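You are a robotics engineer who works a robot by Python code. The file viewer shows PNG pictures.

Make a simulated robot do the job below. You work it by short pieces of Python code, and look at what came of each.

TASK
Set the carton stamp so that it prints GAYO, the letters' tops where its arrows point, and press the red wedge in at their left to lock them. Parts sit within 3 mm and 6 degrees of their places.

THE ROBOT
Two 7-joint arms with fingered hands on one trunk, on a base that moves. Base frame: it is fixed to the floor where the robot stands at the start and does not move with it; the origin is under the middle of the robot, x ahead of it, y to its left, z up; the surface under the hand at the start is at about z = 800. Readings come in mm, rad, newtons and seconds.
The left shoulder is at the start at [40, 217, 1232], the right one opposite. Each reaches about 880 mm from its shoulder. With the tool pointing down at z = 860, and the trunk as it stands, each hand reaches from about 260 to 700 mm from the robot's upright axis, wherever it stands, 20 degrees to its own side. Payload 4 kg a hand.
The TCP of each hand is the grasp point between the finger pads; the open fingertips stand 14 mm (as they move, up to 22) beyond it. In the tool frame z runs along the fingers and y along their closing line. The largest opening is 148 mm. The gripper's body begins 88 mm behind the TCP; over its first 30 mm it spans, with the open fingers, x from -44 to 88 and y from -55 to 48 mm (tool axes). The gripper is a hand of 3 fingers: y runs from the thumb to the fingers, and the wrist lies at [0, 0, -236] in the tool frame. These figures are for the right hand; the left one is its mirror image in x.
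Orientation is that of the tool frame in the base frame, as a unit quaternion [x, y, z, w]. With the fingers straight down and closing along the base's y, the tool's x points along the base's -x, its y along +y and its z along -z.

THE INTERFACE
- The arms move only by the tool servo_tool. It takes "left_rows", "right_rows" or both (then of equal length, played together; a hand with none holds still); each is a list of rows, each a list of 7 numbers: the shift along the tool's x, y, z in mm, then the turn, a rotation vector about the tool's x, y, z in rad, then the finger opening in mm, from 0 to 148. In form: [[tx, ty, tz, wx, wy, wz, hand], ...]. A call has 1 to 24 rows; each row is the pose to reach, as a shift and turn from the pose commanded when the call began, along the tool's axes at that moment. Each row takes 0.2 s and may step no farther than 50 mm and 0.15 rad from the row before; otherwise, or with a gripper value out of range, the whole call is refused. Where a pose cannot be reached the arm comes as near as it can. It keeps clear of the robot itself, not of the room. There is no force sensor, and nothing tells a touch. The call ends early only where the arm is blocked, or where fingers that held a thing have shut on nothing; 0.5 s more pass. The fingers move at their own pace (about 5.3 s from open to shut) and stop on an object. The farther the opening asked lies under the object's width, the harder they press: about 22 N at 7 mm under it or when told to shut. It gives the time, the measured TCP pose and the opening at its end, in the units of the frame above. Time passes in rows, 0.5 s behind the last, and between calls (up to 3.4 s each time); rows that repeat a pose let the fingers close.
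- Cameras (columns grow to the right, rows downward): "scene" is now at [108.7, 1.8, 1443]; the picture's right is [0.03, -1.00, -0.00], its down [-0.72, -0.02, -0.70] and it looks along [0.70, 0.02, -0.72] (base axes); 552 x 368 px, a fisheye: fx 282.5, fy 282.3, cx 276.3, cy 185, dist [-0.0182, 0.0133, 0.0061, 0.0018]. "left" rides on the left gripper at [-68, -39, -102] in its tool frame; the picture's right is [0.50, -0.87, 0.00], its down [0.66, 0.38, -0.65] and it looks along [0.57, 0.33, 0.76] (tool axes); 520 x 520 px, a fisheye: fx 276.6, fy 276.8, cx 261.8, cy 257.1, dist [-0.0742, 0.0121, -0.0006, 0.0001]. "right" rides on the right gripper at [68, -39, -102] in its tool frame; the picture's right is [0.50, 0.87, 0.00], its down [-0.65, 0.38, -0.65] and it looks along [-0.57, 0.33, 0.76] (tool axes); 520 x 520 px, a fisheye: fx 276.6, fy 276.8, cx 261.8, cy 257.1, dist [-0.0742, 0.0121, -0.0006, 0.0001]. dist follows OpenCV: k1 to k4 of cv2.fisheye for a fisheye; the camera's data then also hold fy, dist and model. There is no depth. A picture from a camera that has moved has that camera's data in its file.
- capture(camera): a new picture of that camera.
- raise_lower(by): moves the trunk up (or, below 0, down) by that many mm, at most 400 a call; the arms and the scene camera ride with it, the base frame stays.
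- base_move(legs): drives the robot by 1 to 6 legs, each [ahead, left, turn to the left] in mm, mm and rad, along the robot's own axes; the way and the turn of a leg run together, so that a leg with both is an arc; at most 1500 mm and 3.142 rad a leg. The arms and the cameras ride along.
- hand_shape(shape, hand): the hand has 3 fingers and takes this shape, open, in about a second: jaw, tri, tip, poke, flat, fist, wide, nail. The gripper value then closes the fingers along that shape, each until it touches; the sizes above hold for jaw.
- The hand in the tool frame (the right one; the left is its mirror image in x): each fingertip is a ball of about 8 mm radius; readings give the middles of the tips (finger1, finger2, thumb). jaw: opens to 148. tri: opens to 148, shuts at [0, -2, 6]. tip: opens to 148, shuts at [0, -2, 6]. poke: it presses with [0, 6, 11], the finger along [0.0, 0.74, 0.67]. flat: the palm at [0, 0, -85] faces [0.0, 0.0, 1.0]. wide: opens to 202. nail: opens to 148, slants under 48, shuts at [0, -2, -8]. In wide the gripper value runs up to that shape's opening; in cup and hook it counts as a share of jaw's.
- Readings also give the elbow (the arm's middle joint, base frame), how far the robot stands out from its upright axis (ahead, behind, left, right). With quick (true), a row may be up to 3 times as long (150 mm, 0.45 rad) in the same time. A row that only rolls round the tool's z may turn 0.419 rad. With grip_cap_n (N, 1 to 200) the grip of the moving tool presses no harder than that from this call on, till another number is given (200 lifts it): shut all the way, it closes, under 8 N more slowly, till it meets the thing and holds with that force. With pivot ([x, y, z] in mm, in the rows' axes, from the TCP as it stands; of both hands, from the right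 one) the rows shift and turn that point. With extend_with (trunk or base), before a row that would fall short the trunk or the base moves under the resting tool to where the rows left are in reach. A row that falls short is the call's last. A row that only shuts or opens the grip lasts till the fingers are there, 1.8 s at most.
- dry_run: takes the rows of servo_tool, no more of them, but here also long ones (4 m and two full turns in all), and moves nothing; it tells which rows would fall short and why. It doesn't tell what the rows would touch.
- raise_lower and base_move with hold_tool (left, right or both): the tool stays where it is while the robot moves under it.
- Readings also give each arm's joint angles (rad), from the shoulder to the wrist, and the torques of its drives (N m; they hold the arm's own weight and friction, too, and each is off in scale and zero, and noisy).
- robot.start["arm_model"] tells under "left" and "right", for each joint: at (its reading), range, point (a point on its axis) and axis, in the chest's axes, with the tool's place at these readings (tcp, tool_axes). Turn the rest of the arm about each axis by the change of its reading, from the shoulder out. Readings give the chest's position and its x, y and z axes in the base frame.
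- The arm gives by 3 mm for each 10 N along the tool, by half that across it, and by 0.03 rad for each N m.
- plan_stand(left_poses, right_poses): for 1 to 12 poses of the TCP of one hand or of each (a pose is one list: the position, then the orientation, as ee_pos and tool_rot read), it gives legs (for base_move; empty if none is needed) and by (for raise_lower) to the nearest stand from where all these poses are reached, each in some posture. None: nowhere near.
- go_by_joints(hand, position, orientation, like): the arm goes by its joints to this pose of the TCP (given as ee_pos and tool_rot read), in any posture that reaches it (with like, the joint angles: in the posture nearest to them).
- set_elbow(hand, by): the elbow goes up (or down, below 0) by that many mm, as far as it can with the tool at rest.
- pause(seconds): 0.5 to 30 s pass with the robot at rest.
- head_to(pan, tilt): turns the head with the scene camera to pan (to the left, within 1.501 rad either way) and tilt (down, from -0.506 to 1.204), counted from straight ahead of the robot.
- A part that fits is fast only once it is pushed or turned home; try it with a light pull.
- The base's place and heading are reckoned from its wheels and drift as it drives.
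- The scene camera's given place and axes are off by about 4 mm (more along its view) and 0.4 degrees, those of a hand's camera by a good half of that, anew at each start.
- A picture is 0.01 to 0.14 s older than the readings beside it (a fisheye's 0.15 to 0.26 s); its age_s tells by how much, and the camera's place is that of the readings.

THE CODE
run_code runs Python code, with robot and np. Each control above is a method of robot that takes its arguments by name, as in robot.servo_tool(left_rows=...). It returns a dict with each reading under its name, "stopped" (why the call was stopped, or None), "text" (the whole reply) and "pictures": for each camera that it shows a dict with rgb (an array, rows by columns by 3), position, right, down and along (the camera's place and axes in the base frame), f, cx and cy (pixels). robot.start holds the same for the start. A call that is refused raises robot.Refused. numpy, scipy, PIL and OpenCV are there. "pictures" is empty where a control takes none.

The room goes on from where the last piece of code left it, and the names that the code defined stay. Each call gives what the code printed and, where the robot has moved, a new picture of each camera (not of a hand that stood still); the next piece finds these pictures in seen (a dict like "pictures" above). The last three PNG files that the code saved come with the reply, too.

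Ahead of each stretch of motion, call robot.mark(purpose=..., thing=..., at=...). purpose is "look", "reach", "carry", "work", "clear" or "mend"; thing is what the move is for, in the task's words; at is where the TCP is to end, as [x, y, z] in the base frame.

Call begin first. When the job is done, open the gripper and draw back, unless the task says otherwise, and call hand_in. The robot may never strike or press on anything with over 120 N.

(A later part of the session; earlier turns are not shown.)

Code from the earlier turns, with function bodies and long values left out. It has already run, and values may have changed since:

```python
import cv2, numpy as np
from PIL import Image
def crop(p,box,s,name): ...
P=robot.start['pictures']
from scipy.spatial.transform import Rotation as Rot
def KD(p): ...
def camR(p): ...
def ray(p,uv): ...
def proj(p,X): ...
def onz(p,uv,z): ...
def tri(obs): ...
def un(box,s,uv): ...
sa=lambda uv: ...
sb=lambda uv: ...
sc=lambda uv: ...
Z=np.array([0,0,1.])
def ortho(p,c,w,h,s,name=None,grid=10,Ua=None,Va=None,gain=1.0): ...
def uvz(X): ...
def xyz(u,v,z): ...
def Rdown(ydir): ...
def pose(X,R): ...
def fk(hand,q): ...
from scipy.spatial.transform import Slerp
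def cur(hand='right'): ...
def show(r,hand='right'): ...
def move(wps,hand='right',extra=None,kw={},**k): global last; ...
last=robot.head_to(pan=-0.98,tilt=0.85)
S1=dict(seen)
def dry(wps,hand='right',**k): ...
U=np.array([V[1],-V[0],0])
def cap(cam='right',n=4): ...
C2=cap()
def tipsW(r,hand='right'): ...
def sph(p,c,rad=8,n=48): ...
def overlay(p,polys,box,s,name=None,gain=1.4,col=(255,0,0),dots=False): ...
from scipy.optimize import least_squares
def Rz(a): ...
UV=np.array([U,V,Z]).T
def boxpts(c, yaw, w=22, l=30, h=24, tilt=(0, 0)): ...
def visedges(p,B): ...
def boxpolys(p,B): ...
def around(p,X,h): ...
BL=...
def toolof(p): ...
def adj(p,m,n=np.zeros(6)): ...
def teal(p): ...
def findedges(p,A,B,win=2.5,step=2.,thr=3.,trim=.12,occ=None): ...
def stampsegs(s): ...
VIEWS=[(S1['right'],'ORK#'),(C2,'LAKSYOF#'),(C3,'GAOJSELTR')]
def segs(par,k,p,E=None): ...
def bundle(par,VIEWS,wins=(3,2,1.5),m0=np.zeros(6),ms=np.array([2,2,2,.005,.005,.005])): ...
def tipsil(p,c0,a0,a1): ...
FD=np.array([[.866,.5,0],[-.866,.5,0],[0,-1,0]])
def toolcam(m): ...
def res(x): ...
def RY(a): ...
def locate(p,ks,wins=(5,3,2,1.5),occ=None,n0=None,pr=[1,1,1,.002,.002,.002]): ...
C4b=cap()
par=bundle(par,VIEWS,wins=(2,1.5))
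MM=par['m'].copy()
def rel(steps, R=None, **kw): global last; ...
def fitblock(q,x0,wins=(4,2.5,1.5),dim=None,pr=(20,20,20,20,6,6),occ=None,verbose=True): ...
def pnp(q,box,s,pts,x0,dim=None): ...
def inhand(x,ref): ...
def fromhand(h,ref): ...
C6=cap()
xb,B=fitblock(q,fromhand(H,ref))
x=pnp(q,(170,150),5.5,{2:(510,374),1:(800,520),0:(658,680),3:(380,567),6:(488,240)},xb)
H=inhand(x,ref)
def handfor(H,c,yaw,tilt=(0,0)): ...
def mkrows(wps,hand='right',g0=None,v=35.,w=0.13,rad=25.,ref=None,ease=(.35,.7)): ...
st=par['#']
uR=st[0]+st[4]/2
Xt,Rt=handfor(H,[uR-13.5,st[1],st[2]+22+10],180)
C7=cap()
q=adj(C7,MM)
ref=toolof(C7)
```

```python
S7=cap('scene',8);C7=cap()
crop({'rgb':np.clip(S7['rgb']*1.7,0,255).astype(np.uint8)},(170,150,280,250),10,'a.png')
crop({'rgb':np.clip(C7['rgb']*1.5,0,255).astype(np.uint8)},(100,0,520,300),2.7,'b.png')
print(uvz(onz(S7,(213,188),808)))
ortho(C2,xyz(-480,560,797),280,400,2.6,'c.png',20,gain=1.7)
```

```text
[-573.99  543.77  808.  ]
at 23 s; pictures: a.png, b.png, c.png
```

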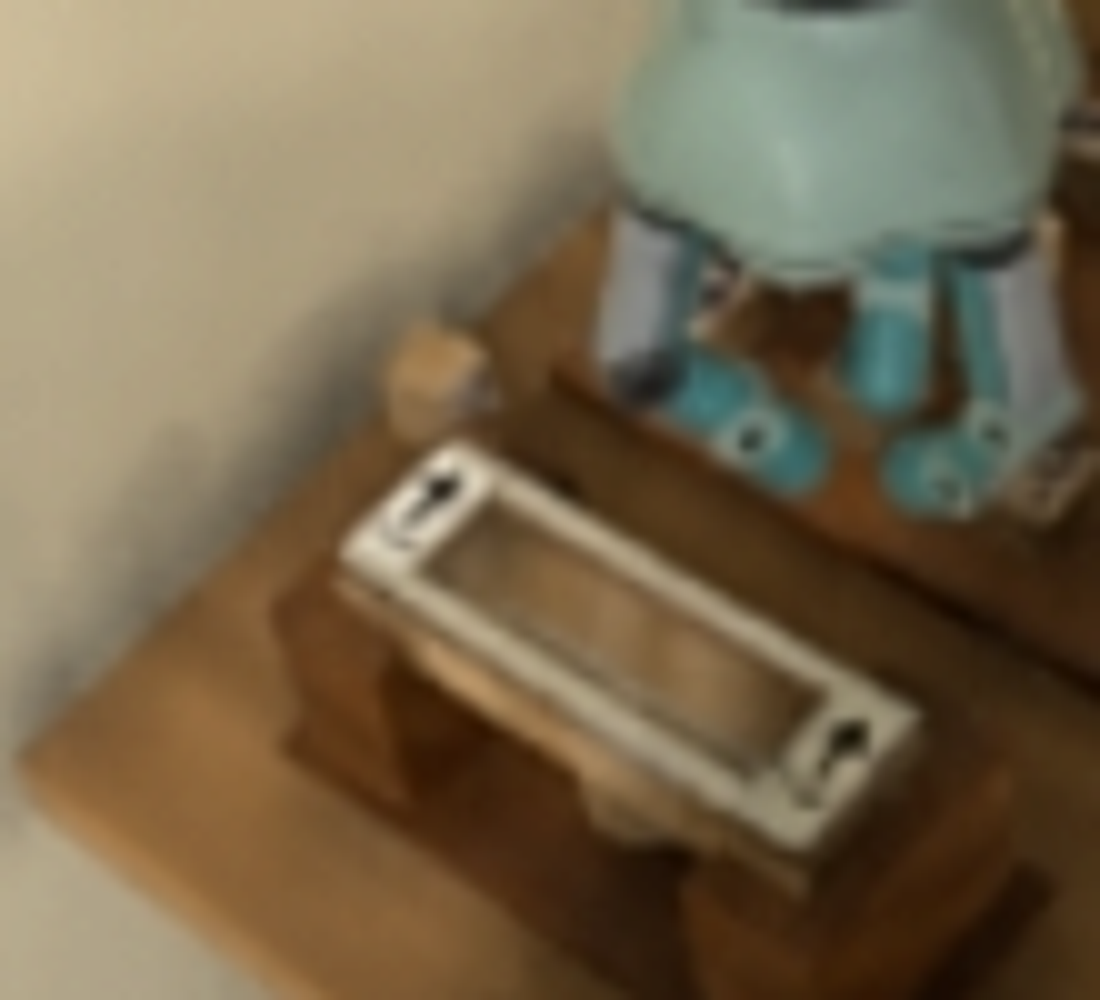

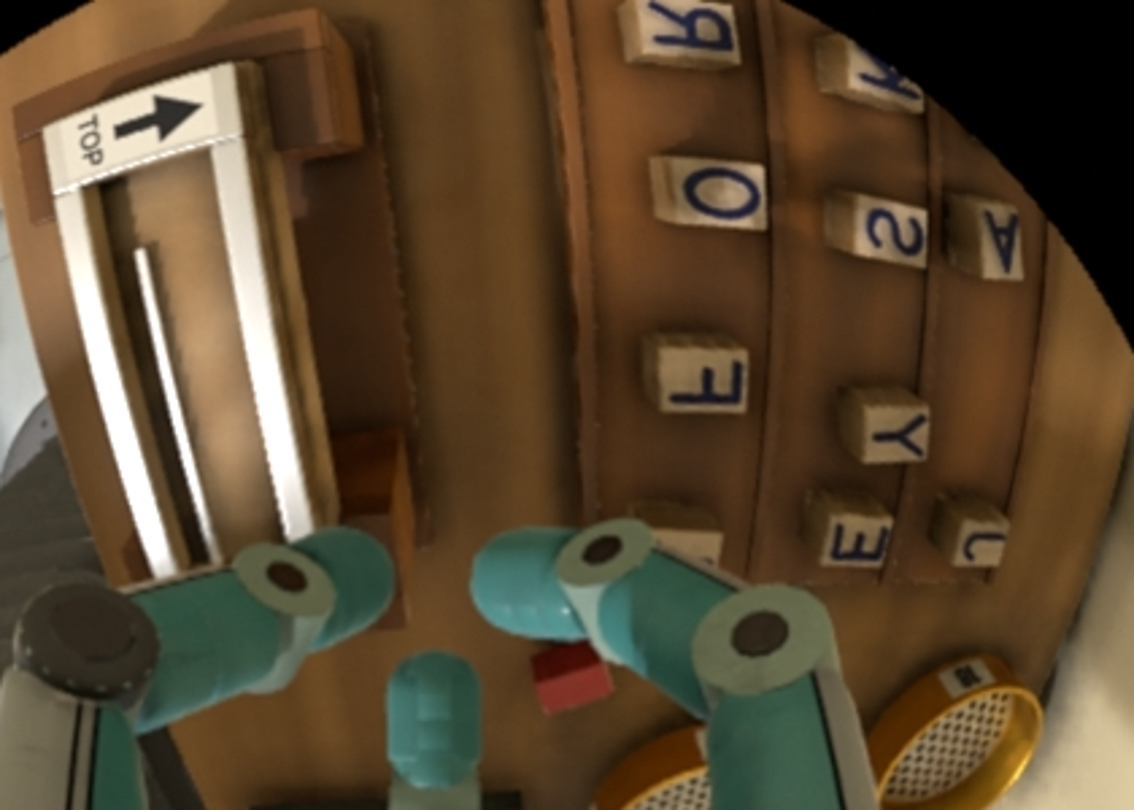

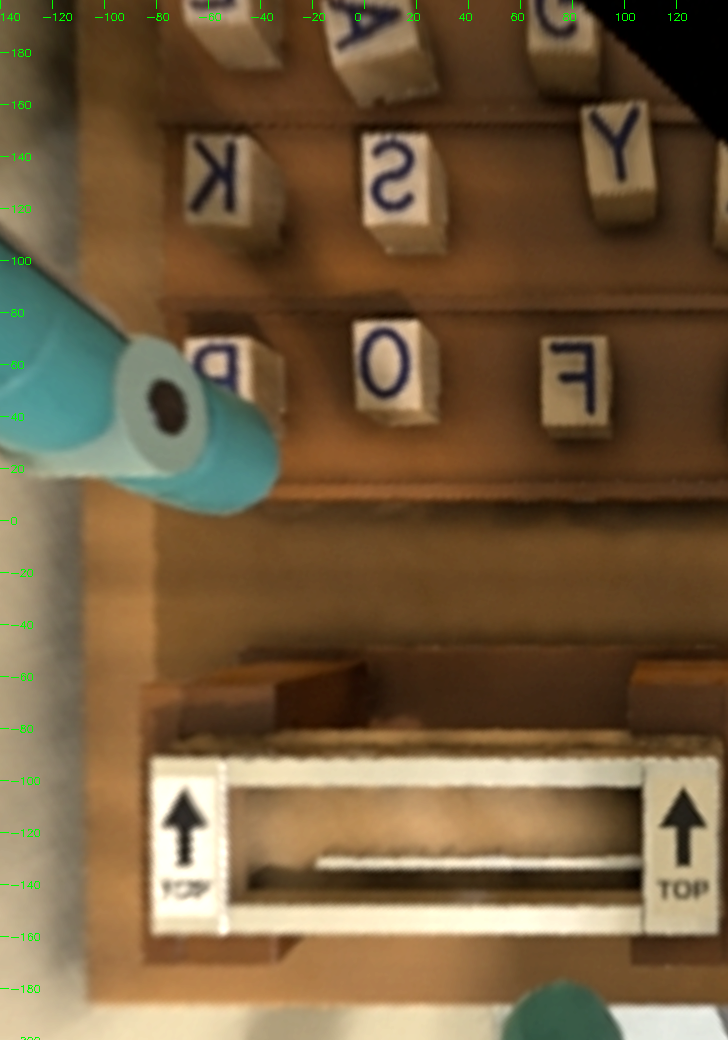

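```python
VIEWS.append((C7,'#OFSYEJAR'));par['n4']=np.zeros(6)
par=bundle(par,VIEWS,wins=(5,3,2,1.5))
for k in par: print(k,par[k] if k[0] not in 'mn' else (par[k][:3],np.degrees(par[k][3:])))
TS=[(P['right'],82,[((415,161),60,190),((262,329),0,180),((108,161),-10,120)]),
    (C2,57.6,[((374,179),80,220),((262,307),0,180),((150,180),-40,100)]),
    (C4b,31.1,[((321,202),95,255),((261,277),0,180),((201,202),-60,110)]),
    (C7,17.6,[((293,215),95,255),((261,258),0,180),((227,214),-60,110)])]
SIL=[[tipsil(p,*a) for a in aa] for p,r,aa in TS]
def res(x):
    q=toolcam(np.r_[x[:3],par['m'][3:]]);r=[]
    for i,(p,rr,aa) in enumerate(TS):
        for j in range(3):
            c=FD[j]*(rr+x[4+i])+[0,0,6]
            for uv in SIL[i][j]:
                o,d=ray(q,uv);r.append((np.linalg.norm(np.cross(c-o,d))-x[3])/np.linalg.norm(c-o)*276)
    return np.r_[r,x[4:]*2]
s=least_squares(res,[0,0,0,8,0,0,0,0]);print('tips',s.x,np.std(s.fun))
# finger joints from the discs
q0=toolcam(par['m'])
for nm,pts in [('148',[(443,228),(426,170)]),('46',[(410,229),(353,193)]),('20',[(382,234),(323,203)])]:
    n=np.array([.5,-.866,0]);o=[]
    for uv,w in zip(pts,(11,9)):
        c,d=ray(q0,uv);X=c+d*(w-c@n)/(d@n);o.append((round(X@FD[0],1),round(X[2],1)))
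    print(nm,o)
for p,pts in [(adj(C2,par['m']),[(400,135),(470,215)]),(adj(S1['right'],par['m']),[(230,106),(300,135),(380,185)]),(adj(C7,par['m']),[(100,82),(50,108),(10,140)])]:
    print([uvz(onz(p,a,0)) for a in pts])
Image.fromarray(np.hstack([ortho(adj(p,par['m']),xyz(-600,150,0),300,700,1.3,None,50) for p in (S1['right'],C2,C7)])).save('a.png')
```

```text
cost 253.42405086523362 3564
m (array([ 0.25,  0.88, -0.04]), array([-0.29, -0.27,  0.17]))
dim [829.13  22.06  29.81  22.37]
# [-425.75  463.44  887.41    0.01  109.1    31.54  148.4    45.97]
G [-400.11  727.52   -1.55]
A [-465.41  721.86  -79.  ]
Y [-381.29  680.19    6.73]
O [-459.69  606.77    2.03]
S [-456.86  669.62    1.09]
J [-335.81  740.71    0.98]
E [-335.67  670.14   -2.09]
T [-330.1   595.87   -4.14]
L [-517.33  738.21    1.13]
F [-396.08  601.65    0.9 ]
K [-517.2   669.6    -0.93]
R [-516.94  601.02    3.02]
n0 (array([-0.42, -0.09, -0.17]), array([0.04, 0.01, 0.26]))
n1 (array([ 0.11,  0.45, -0.7 ]), array([-0.03,  0.1 ,  0.13]))
n2 (array([-0.57, -0.48, -0.5 ]), array([-0.05,  0.07,  0.08]))
n3 (array([0.84, 0.15, 1.15]), array([ 0.01, -0.05,  0.12]))
n4 (array([ 0.04, -0.02,  0.23]), array([-0.  ,  0.14, -0.61]))
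tips [-1.76  1.61  0.88  8.79 -0.46  0.49  0.32 -0.06] 0.5929463506401915
148 [(np.float64(66.3), np.float64(-48.7)), (np.float64(78.6), np.float64(-15.8))]
46 [(np.float64(57.1), np.float64(-43.4)), (np.float64(46.9), np.float64(-10.4))]
20 [(np.float64(48.5), np.float64(-40.4)), (np.float64(34.2), np.float64(-8.1))]
[array([-271.76, -111.52,    0.  ]), array([-278.91, -848.59,    0.  ])]
[array([-623.55,  369.54,    0.  ]), array([-592.64,   38.44,    0.  ]), array([-575.54, -451.24,    0.  ])]
[array([-557.34, -136.6 ,    0.  ]), array([-555.63, -464.8 ,    0.  ]), array([-526.41, -876.67,    0.  ])]
at 23 s; pictures: a.png
```

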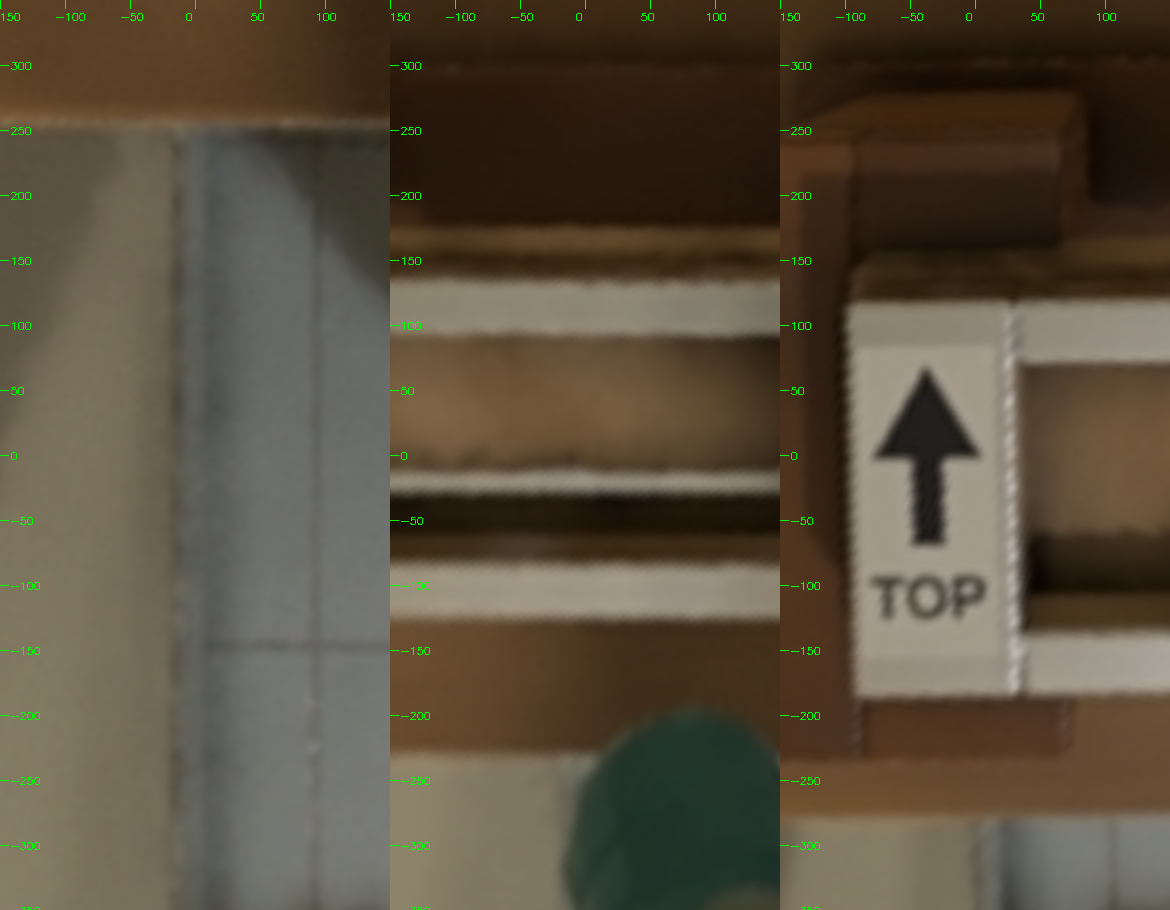

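```python
M0=np.r_[-1.76,1.61,.88,np.radians([-.3,-.2,.1])]
par=bundle(par,VIEWS[:4],wins=(2,1.5),m0=M0,ms=np.array([.3,.3,.3,.003,.003,.003]))
for k in par: print(k,par[k] if k[0] not in 'mn' else (par[k][:3],np.degrees(par[k][3:])))
MM=par['m'].copy()
def RT(gam,psi,tau):
    d=Rz(psi)@U;return Rot.from_rotvec(np.cross(Z,d)*np.radians(tau)).as_matrix()@RY(gam)
def handspheres(gap):
    f=lambda a:np.interp(gap,[0,20,46,148],a);S=[];N=[]
    J=[(33,-95,13),(f([42,48.5,57.1,66.3]),f([-39,-40.4,-43.4,-48.7]),13),(f([25,34.2,46.9,78.6]),f([-7,-8.1,-10.4,-15.8]),10.5),(gap/2+8,6,8.8)]
    for j,d in enumerate(FD):
        for k in range(3):
            for r,z,w in np.linspace(J[k],J[k+1],6): S.append(np.r_[d*r+[0,0,z],w]);N.append(['f1','f2','th'][j]+'_%d'%k)
    for z,w in [(-130,48),(-170,40),(-236,60)]: S.append([0,0,z,w]);N.append('body')
    S.append([76,-44,-113,24]);N.append('cam');return np.array(S),N
def obstacles(skip=''):
    st=par['#'];zt=par['dim'][0]
    O={'wall':([-712,500,900],[100,900,900],0),'table':([0,620,zt-32-50],[586,245,50],0),'board':([-422,678,zt-26],[121,106,7],0),
       'stamp':([st[0],st[1],st[2]-10],[75,24,10],0),'cradle':([st[0],st[1],st[2]-12-40],[90,43,40],0),'post':([-162,470,880],[7,7,97],0),'sieve':([-168,634,815],[52,52,22],0)}
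    for k in BL:
        if k not in skip: O[k]=([par[k][0],par[k][1],zt-10],[11,15,12],par[k][2])
    return O
def clear(X,R,gap,O):
    S,N=handspheres(gap);C=uvz(X+S[:,:3]@R.T);out={}
    for k,(c,h,yaw) in O.items():
        d=np.abs((C-c)@Rz(yaw))-h;d=np.linalg.norm(np.maximum(d,0),axis=1)+np.minimum(d.max(1),0)-S[:,3];i=d.argmin();out[k]=(round(float(d[i]),1),N[i])
    return out
def pathclear(wps,O,ref=None,lim=15,**k):
    ref=cur() if ref is None else ref;best={}
    for row in mkrows(wps,ref=ref,v=4,w=.03,**k):
        for a,b in clear(ref[0]+ref[1]@row[:3],ref[1]@Rot.from_rotvec(row[3:6]).as_matrix(),row[6],O).items(): best[a]=min(best.get(a,(1e9,'')),b)
    print({a:b for a,b in best.items() if b[0]<lim})
print('scene check: stamp corner',uvz(onz(S7,un((170,150),10,(455,440)),887)),par['#'][0]-74.2,par['#'][1]+23,'table edge',uvz(onz(S7,un((170,150),10,(300,485)),797)))
Rl=RT(112,22,45);wps=[(xyz(-450,552,925),RT(125,22,25),45),(xyz(-512,565,878),Rl,56)]
pathclear(wps,obstacles('G'),g0=20,lim=40);dry(wps,g0=20)
```

```text
cost 164.7484150404628 2652
m (array([-1.76,  1.61,  0.88]), array([-0.37, -0.13,  0.01]))
dim [827.98  22.1   29.65  22.38]
# [-427.48  462.57  886.39   -0.09  109.01   31.22  148.56   46.23]
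G [-401.63  726.56   -1.24]
A [-466.8   720.82  -79.01]
Y [-382.78  678.9     7.08]
O [-461.22  605.72    2.05]
S [-458.29  668.54    1.53]
J [-337.36  740.      1.06]
E [-337.16  668.54   -2.26]
T [-331.46  594.53   -4.07]
L [-518.52  737.16    0.98]
F [-397.56  600.42    0.73]
K [-518.53  668.54   -1.13]
R [-518.16  600.53    2.82]
n0 (array([-0.24,  0.1 ,  0.08]), array([ 0.05, -0.03,  0.09]))
n1 (array([ 0.25,  0.3 , -0.72]), array([ 0.03,  0.09, -0.07]))
n2 (array([-0.76, -0.37, -0.47]), array([-0.11,  0.05, -0.05]))
n3 (array([ 0.75, -0.03,  1.11]), array([ 0.02, -0.06,  0.06]))
n4 (array([ 0.04, -0.02,  0.23]), array([-0.  ,  0.14, -0.61]))
scene check: stamp corner [-499.61  489.79  887.  ] -501.67641371643623 485.57465664200515 table edge [-589.64  497.03  797.  ]
{'stamp': (36.9, 'f2_1'), 'cradle': (18.2, 'f2_1'), 'O': (39.3, 'f1_1'), 'R': (22.3, 'f1_2')}
every row is in reach
right fingertips at the last pose, as now bent (base frame): [[772.0, 84.0, 869.0], [743.0, 91.0, 869.0], [762.0, 106.0, 888.0]]
at 23 s; pictures: scene
```

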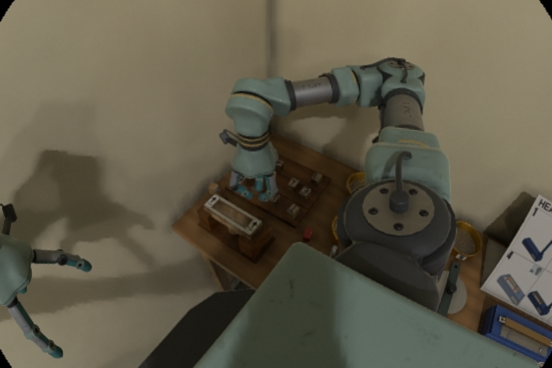

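```python
robot.mark(purpose='mend',thing='letter G',at=xyz(-572,540,815).tolist())
r=move(wps,g0=20,v=22,w=.12)
C8=cap();q,ref=locate(C8,'#ROKS')
crop({'rgb':np.clip(C8['rgb']*1.5,0,255).astype(np.uint8)},(180,100,340,260),6.5,'a.png')
ortho(q,xyz(-560,540,796),160,160,6,'b.png',10,gain=1.6)
```

```text
t 25.6 stop None uvz [-513.98  564.77  879.6 ] yaw 112.00 tilt [-37.55 -15.23] gap 55.3 tips [[30.2, 17.9, 6.0], [-30.1, 18.1, 5.6], [0.0, -34.5, 6.4]]
   q [0.909, 1.496, -1.508, 1.916, -2.244, 0.298, 0.314] tq [6.79, 8.12, 5.37, 0.35, -0.06, -0.52, 0.06] elbow [-134.46  711.92 1196.4 ] chest [141.8, -35.9, 1231.2]
locate n [ 0.57  0.88 -0.52] [0.13 0.16 0.45] pts 364 cost 40.2 TCP [-514.    565.41  879.1 ] yaw 112.39 tilt [-37.52 -15.56]
at 26 s; pictures: scene, right, a.png, b.png
```

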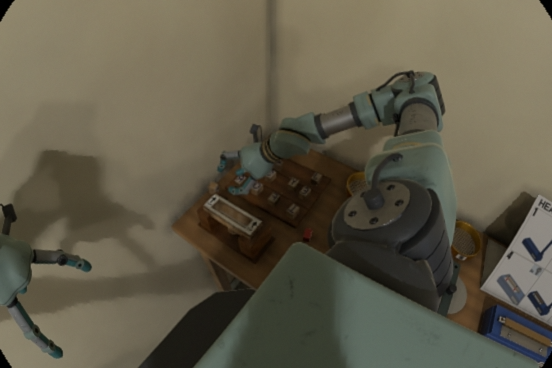

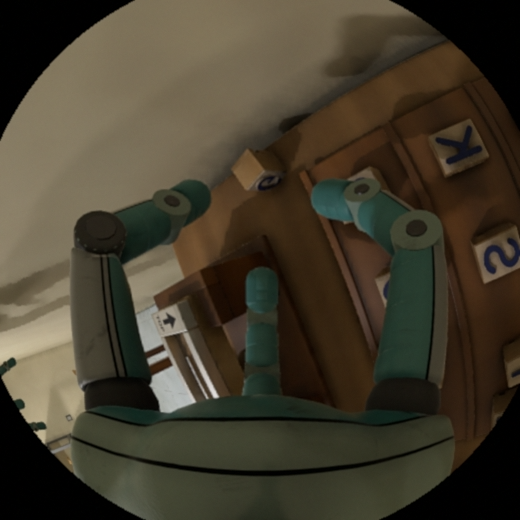

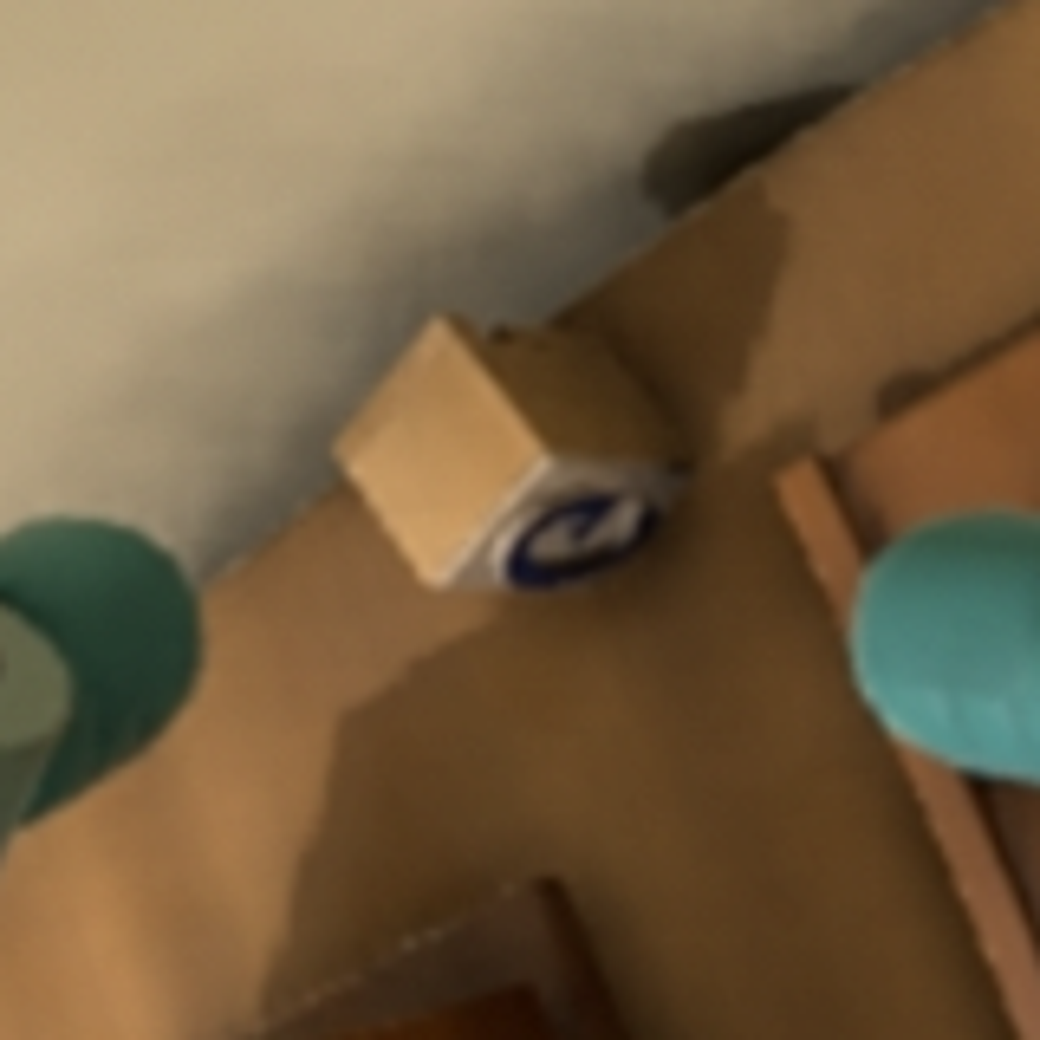

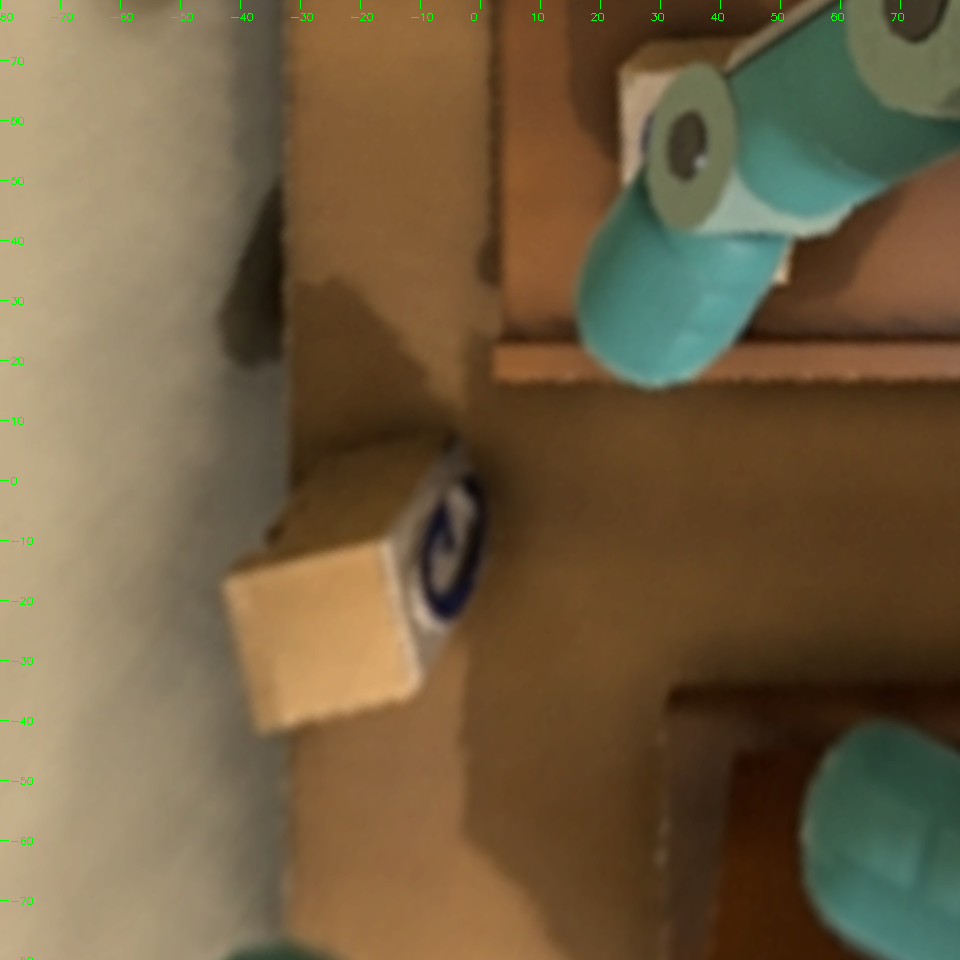

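```python
dS=(22.4,22.1,29.7)
x=pnp(q,(180,100),6.5,{3:(443,314),2:(553,459),1:(438,590),0:(332,451),6:(690,462)},[-577,533,826,13,0,0],dim=dS)
xg,B=fitblock(q,np.r_[x[:4],0,0],dim=dS,wins=(2,1.5),pr=(20,20,20,20,.2,.2))
xg2,B=fitblock(q,np.r_[x[:2],825.6,x[3],0,0],dim=dS,wins=(2.5,1.5),pr=(20,20,.1,20,.2,.2))
overlay(q,boxpolys(q,B),(215,130,305,220),10,'a.png',dots=True,gain=1.6)
# table height from its left edge in two views
q2=adj(C2,MM,par['n1'])
Image.fromarray(np.vstack([ortho(a,xyz(-560,520,796),160,70,6,None,10,gain=1.6) for a in (q2,q)])).save('b.png');print(uvz(q['position']),uvz(q2['position']))
def pinchpose(c,R,third,w):
    r=(w+17.6)/np.sqrt(3);return np.array(c)-R@(-FD[third]*r/2+[0,0,6])
ps=xg2[3];Rg=RT(ps+30,ps,15);Xg=pinchpose(xyz(xg2[0],xg2[1],818.5),Rg,0,22);print(uvz(Xg))
print(clear(Xg,Rg,42,obstacles('G')))
wps=[(Xg-Rg[:,2]*42,Rg,44)];pathclear(wps,obstacles('G'),g0=56,lim=30,ref=ref);dry(wps+[(Xg,Rg,42)])
Rp=RT(120,90,-42);Xp=pinchpose(xyz(-400,742,822),Rp,0,22);print(clear(Xp,Rp,42,obstacles('G')))
dry([(Xg-Rg[:,2]*42,Rg,44),(Xp+40*Z,Rp,20),(Xp,Rp,20)],w=.3)
```

```text
pnp [-572.76  533.75  822.99   12.48   -1.87    3.76] 0.3776349826040872
block [-571.93  535.47  825.99   13.17   -0.03    0.06] pts 120 cost 9.2 bottom [-571.97  535.45  796.29]
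block [-572.18  535.17  825.6    13.04   -0.04    0.05] pts 116 cost 7.3 bottom [-572.2   535.15  795.9 ]
[-497.96  643.92  976.62] [-368.05  530.04 1078.09]
[-559.91  538.01  821.34]
{'wall': (12.8, 'th_0'), 'table': (3.3, 'f1_2'), 'board': (15.3, 'f1_1'), 'stamp': (40.1, 'body'), 'cradle': (28.8, 'f2_0'), 'post': (287.3, 'body'), 'sieve': (265.4, 'f1_0'), 'A': (98.3, 'cam'), 'Y': (125.9, 'cam'), 'O': (35.8, 'f1_0'), 'S': (76.3, 'cam'), 'J': (182.5, 'cam'), 'E': (159.8, 'cam'), 'T': (143.7, 'f1_0'), 'L': (105.6, 'cam'), 'F': (82.8, 'f1_0'), 'K': (68.6, 'cam'), 'R': (23.9, 'f1_1')}
{'wall': (23.0, 'th_0'), 'stamp': (6.2, 'f2_1'), 'cradle': (-7.2, 'f2_1'), 'O': (29.4, 'f1_1'), 'R': (14.7, 'f1_2')}
every row is in reach
right fingertips at the last pose, as now bent (base frame): [[751.0, 113.0, 806.0], [742.0, 172.0, 820.0], [798.0, 148.0, 820.0]]
{'wall': (111.9, 'cam'), 'table': (15.2, 'th_2'), 'board': (2.2, 'th_2'), 'stamp': (99.9, 'body'), 'cradle': (98.6, 'body'), 'post': (198.6, 'body'), 'sieve': (119.6, 'f2_0'), 'A': (-2.7, 'th_1'), 'Y': (11.8, 'f2_1'), 'O': (62.3, 'th_0'), 'S': (8.8, 'th_0'), 'J': (2.1, 'f2_1'), 'E': (9.1, 'f2_0'), 'T': (73.2, 'f2_0'), 'L': (52.9, 'th_1'), 'F': (62.0, 'body'), 'K': (50.0, 'th_0'), 'R': (89.0, 'th_0')}
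every row is in reach
right fingertips at the last pose, as now bent (base frame): [[864.0, -126.0, 854.0], [815.0, -128.0, 818.0], [851.0, -79.0, 818.0]]
at 26 s; pictures: scene, a.png, b.png
```

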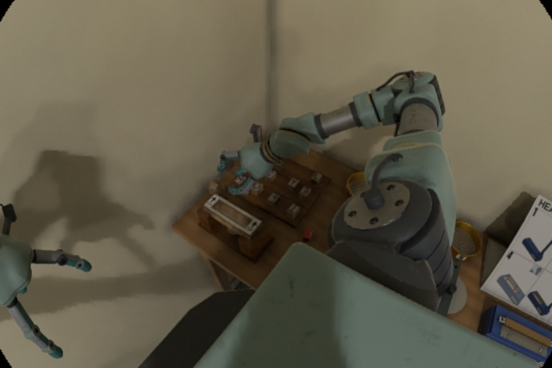

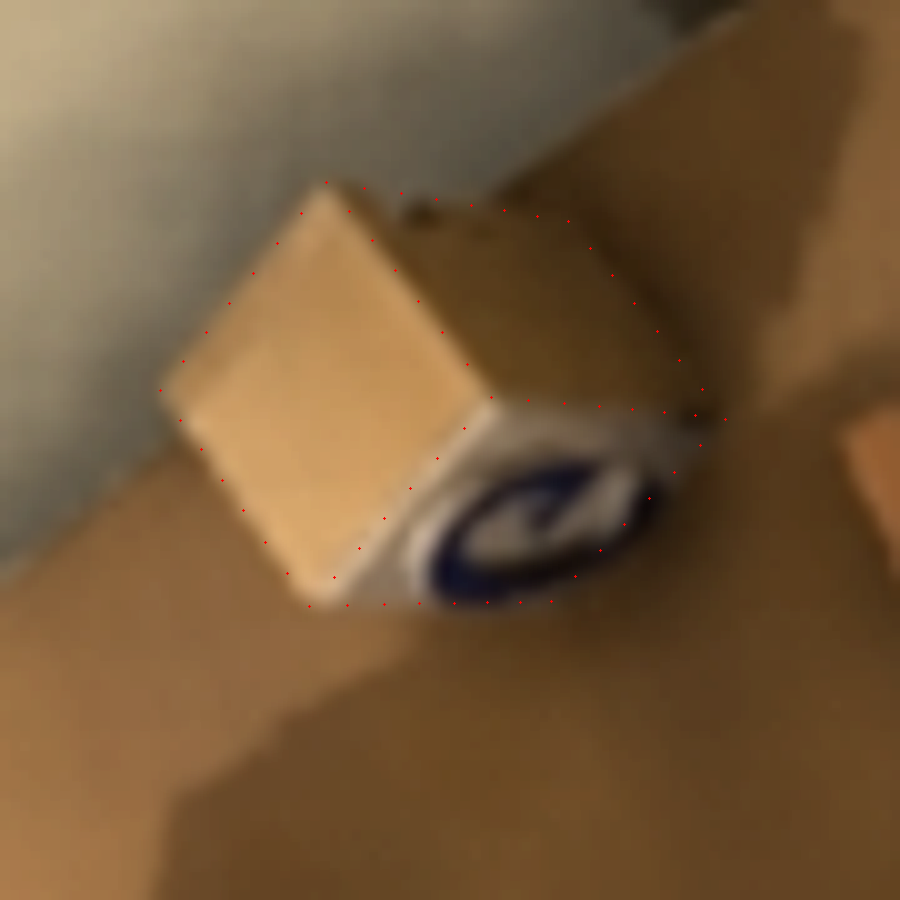

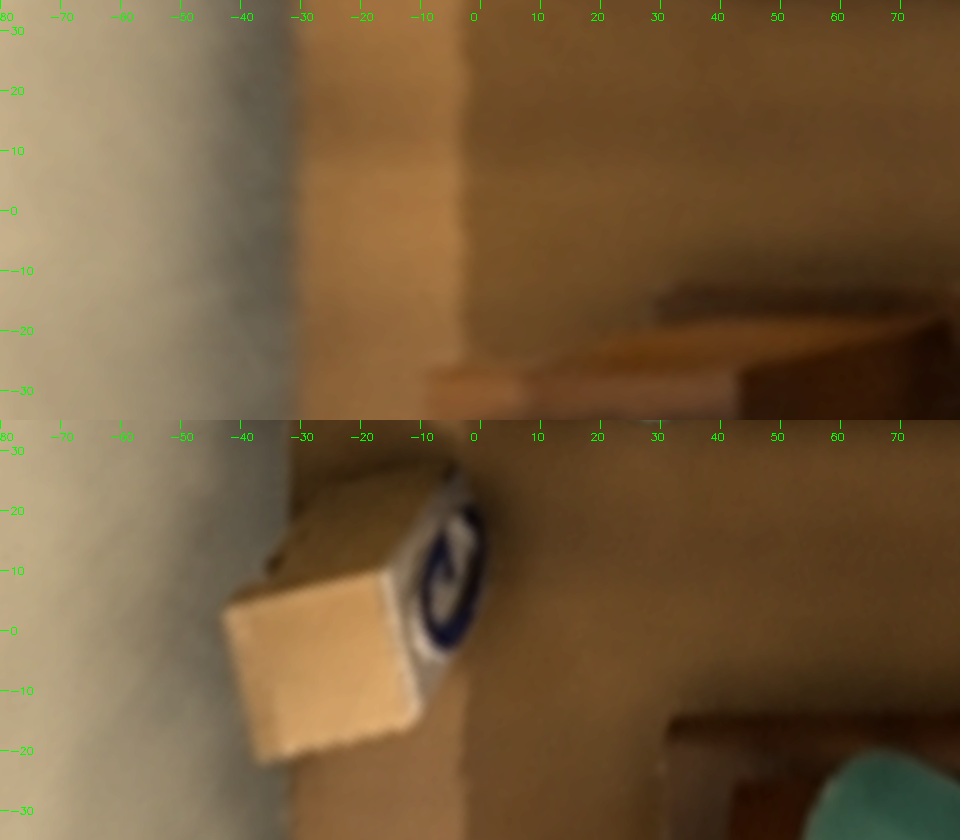

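```python
_ob=obstacles
def obstacles(skip=''):
    O=_ob(skip);O['board']=([-427,672,802.5],[127,109,7],0);O['cradle']=([-427.5,462.5,834],[92,43,41],0);return O
Xa=Xg+xyz(2,2,30)
wps=[(xyz(-545,562,880),RT(70,16,24),48),(Xa,Rg,44)];pathclear(wps+[(Xg,Rg,44)],obstacles('G'),g0=56,lim=30,ref=ref,rad=12)
O=obstacles('G');mins=[min(v[0] for k,v in clear(ref[0]+ref[1]@w[:3],ref[1]@Rot.from_rotvec(w[3:6]).as_matrix(),w[6],O).items()) for w in mkrows(wps,ref=ref,v=3,w=.03,g0=56,rad=12)]
print(min(mins));assert min(mins)>7
robot.mark(purpose='mend',thing='letter G',at=Xg.tolist())
r=move(wps,g0=56,ref=ref,v=12,w=.12,rad=12)
C9=cap();q,ref=locate(C9,'#ROKS');print('aim',uvz(Xa))
xg,B=fitblock(q,xg2,dim=dS,wins=(4,2,1.5),pr=(20,20,20,20,.2,.2))
overlay(q,boxpolys(q,B),(180,130,340,290),6,'a.png',dots=True,gain=1.6)
```

```text
{'wall': (12.4, 'th_0'), 'table': (3.0, 'f1_2'), 'board': (6.9, 'f1_2'), 'stamp': (21.6, 'f2_1'), 'cradle': (7.1, 'f2_1'), 'R': (19.7, 'f1_2')}
7.1
t 28.8 stop None uvz [-555.93  541.46  851.2 ] yaw 43.64 tilt [-14.45  -2.84] gap 43.0 tips [[25.8, 15.4, 6.1], [-25.4, 15.3, 5.4], [0.0, -29.8, 5.9]]
   q [1.107, 1.143, -1.417, 1.696, -2.264, 1.278, 1.073] tq [12.31, 4.26, 6.05, 0.51, 0.07, -0.13, 0.01] elbow [-249.35  670.4  1152.8 ] chest [141.9, -35.1, 1231.4]
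locate n [ 1.78  1.26 -1.06] [ 0.2  -0.01 -0.09] pts 367 cost 51.6 TCP [-557.99  541.48  850.18] yaw 43.61 tilt [-14.56  -2.94]
aim [-557.91  540.01  851.34]
block [-572.42  535.45  824.78   12.46   -0.04    0.08] pts 144 cost 7.5 bottom [-572.46  535.42  795.08]
at 29 s; pictures: scene, right, a.png
```

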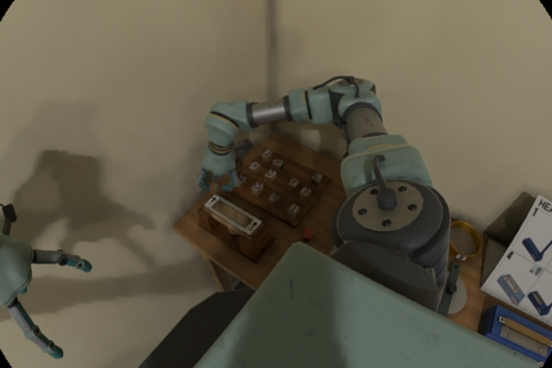

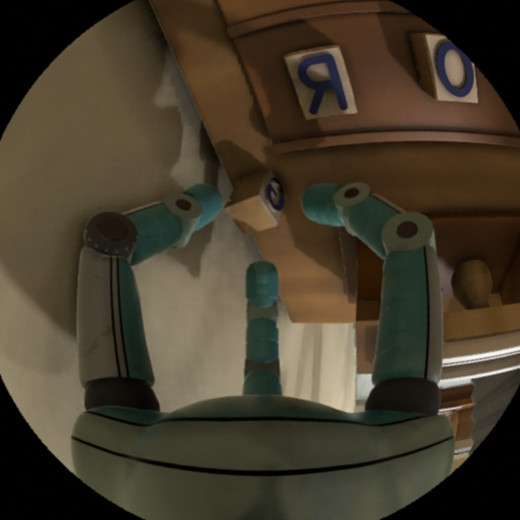

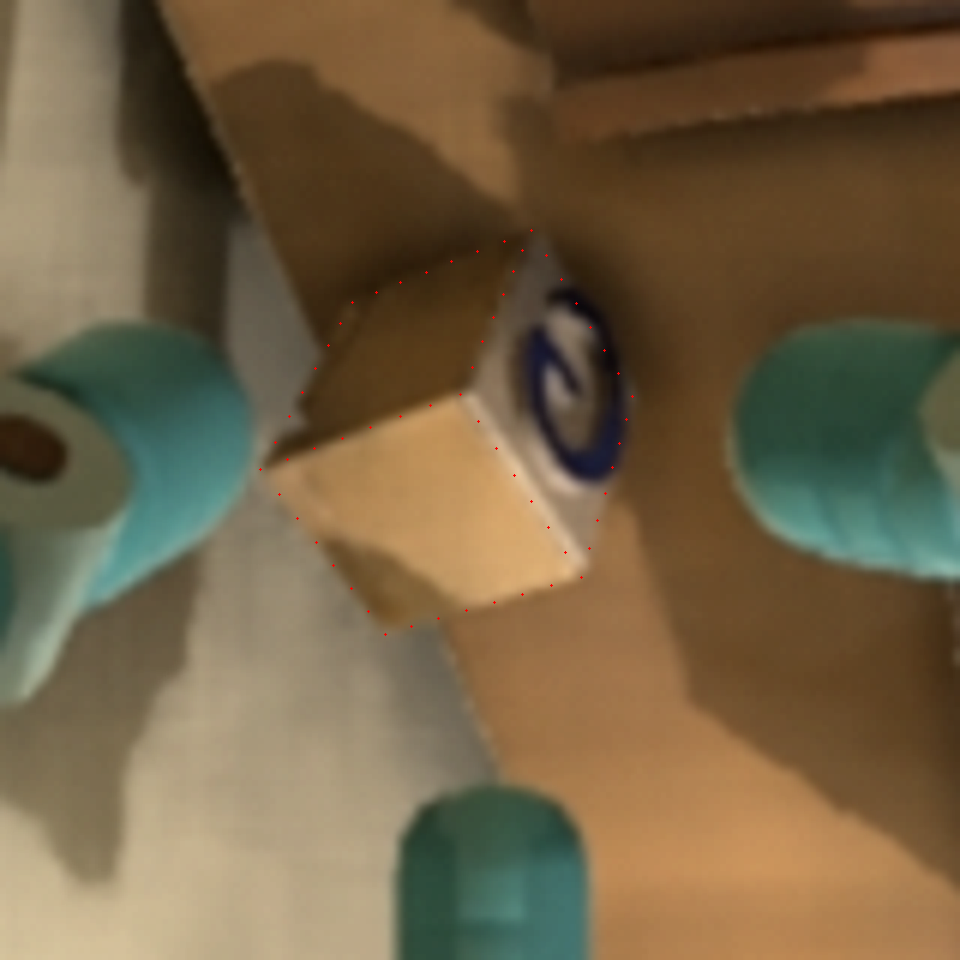

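```python
ps=12.7;Rg=RT(ps+30,ps,15);Xg=pinchpose(xyz(xg[0]-.5,xg[1],818),Rg,0,22)
r=move([(Xg+12*Z,Rg,44),(Xg,Rg,44)],ref=ref,v=10,rad=5)
C10=cap();q,ref=locate(C10,'ROKS');print('aim',uvz(Xg))
xg,B=fitblock(q,xg,dim=dS,wins=(4,2,1.5),pr=(20,20,20,20,.2,.2))
def tipsrel(x,ref):
    Rb=UV@Rot.from_rotvec(np.radians([x[4],x[5],0])).as_matrix()@Rz(x[3]);print('tips in block frame',((ref[0]+np.array(last['right_fingertips'])@ref[1].T-UV@x[:3])@Rb).round(1).tolist())
tipsrel(xg,ref)
overlay(q,boxpolys(q,B),(170,150,330,310),6,'a.png',dots=True,gain=1.6)
```

```text
t 30.4 stop None uvz [-559.39  538.39  821.2 ] yaw 43.57 tilt [-14.06  -3.34] gap 43.0 tips [[25.8, 15.4, 6.1], [-25.4, 15.3, 5.4], [0.0, -29.8, 5.9]]
   q [1.052, 1.103, -1.415, 1.63, -2.255, 1.215, 1.075] tq [12.5, 4.77, 5.73, 0.37, 0.05, -0.19, 0.01] elbow [-257.65  664.13 1140.8 ] chest [141.8, -35.1, 1231.4]
locate n [ 0.28  1.33 -0.16] [ 0.14 -0.04  0.12] pts 189 cost 29.3 TCP [-560.38  538.95  821.19] yaw 43.64 tilt [-14.16  -3.35]
aim [-560.63  538.21  820.84]
block [-572.13  536.01  825.34   12.88   -0.01    0.23] pts 147 cost 7.7 bottom [-572.25  536.    795.64]
tips in block frame [[39.7, -0.3, -17.5], [-3.1, -25.7, -5.7], [-3.8, 26.1, -6.2]]
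at 30 s; pictures: scene, right, a.png
```

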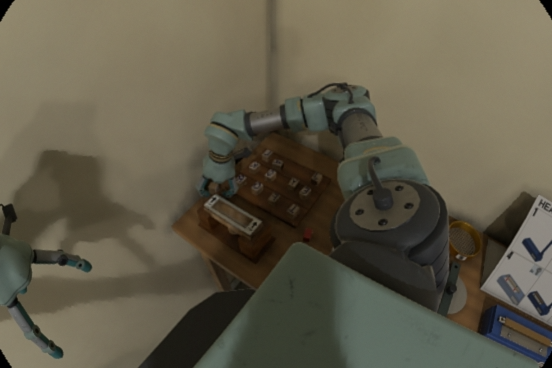

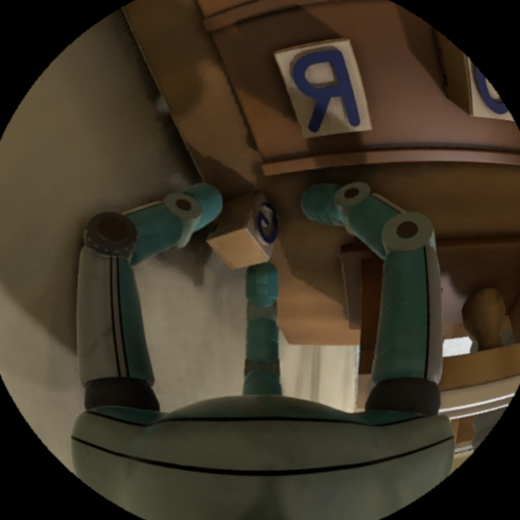

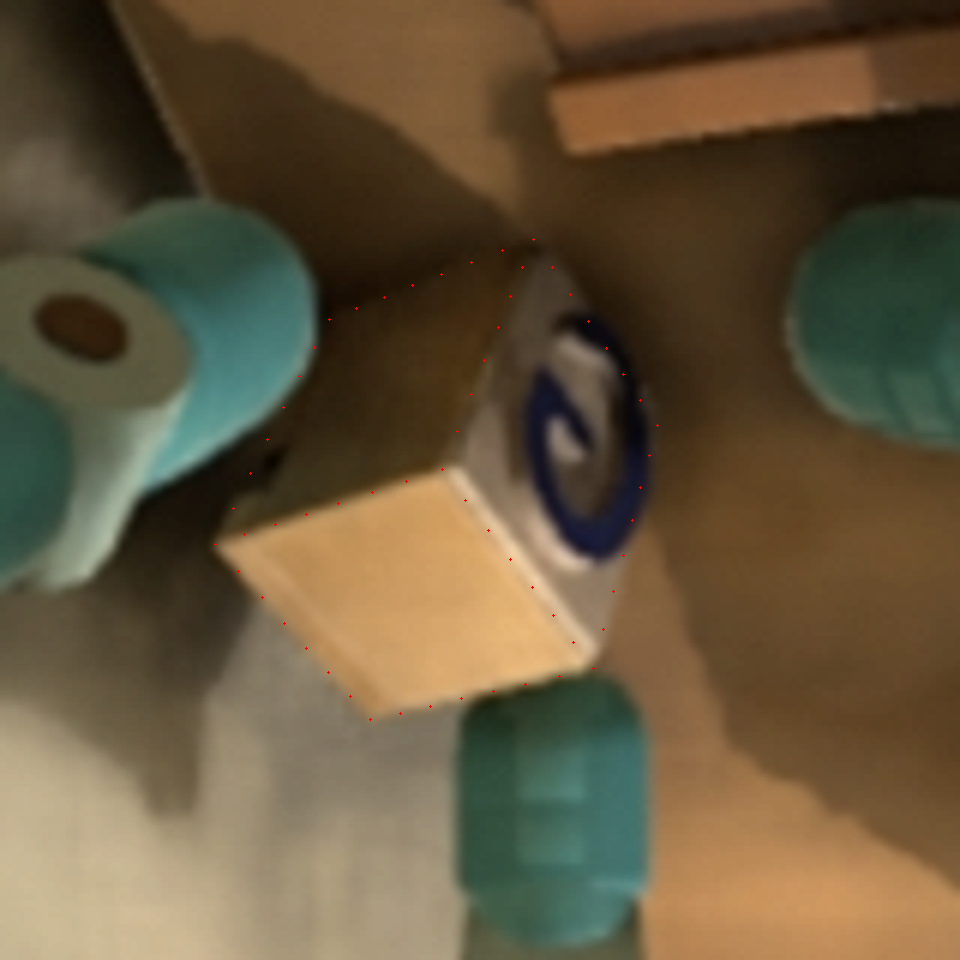

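```python
r=rel([(0,0,-.8,0,36),(0,0,-.8,0,20),(0,0,-.8,0,20)],grip_cap_n=4)
C11=cap();q,ref=locate(C11,'ROKS')
xb,B=fitblock(q,xg,dim=dS,wins=(5,3,2,1.5));tipsrel(xb,ref);H=inhand(xb,ref);print(H[0])
overlay(q,boxpolys(q,B),(170,150,330,310),6,'a.png',dots=True,gain=1.6)
```

```text
t 32.6 stop None uvz [-559.67  538.43  820.8 ] yaw 43.57 tilt [-14.06  -3.34] gap 22.4 tips [[11.8, 7.5, 3.8], [-17.3, 11.5, 6.0], [0.1, -19.3, 5.6]]
   q [1.051, 1.103, -1.415, 1.63, -2.255, 1.215, 1.075] tq [12.24, 5.45, 5.37, 1.12, -0.05, -0.19, 0.06] elbow [-257.65  664.13 1140.8 ] chest [142.0, -35.0, 1231.4]
locate n [ 0.58  1.54 -0.18] [ 0.15 -0.07  0.15] pts 192 cost 31.5 TCP [-560.93  539.04  820.77] yaw 43.68 tilt [-14.18  -3.35]
block [-581.29  515.52  809.78   14.92    0.12    4.31] pts 60 cost 3.8 bottom [-583.52  515.59  780.16]
tips in block frame [[37.9, 16.5, 6.2], [14.0, -0.6, 8.6], [15.1, 34.8, 8.3]]
[-27.77   5.18  17.04]
at 33 s; pictures: scene, right, a.png
```

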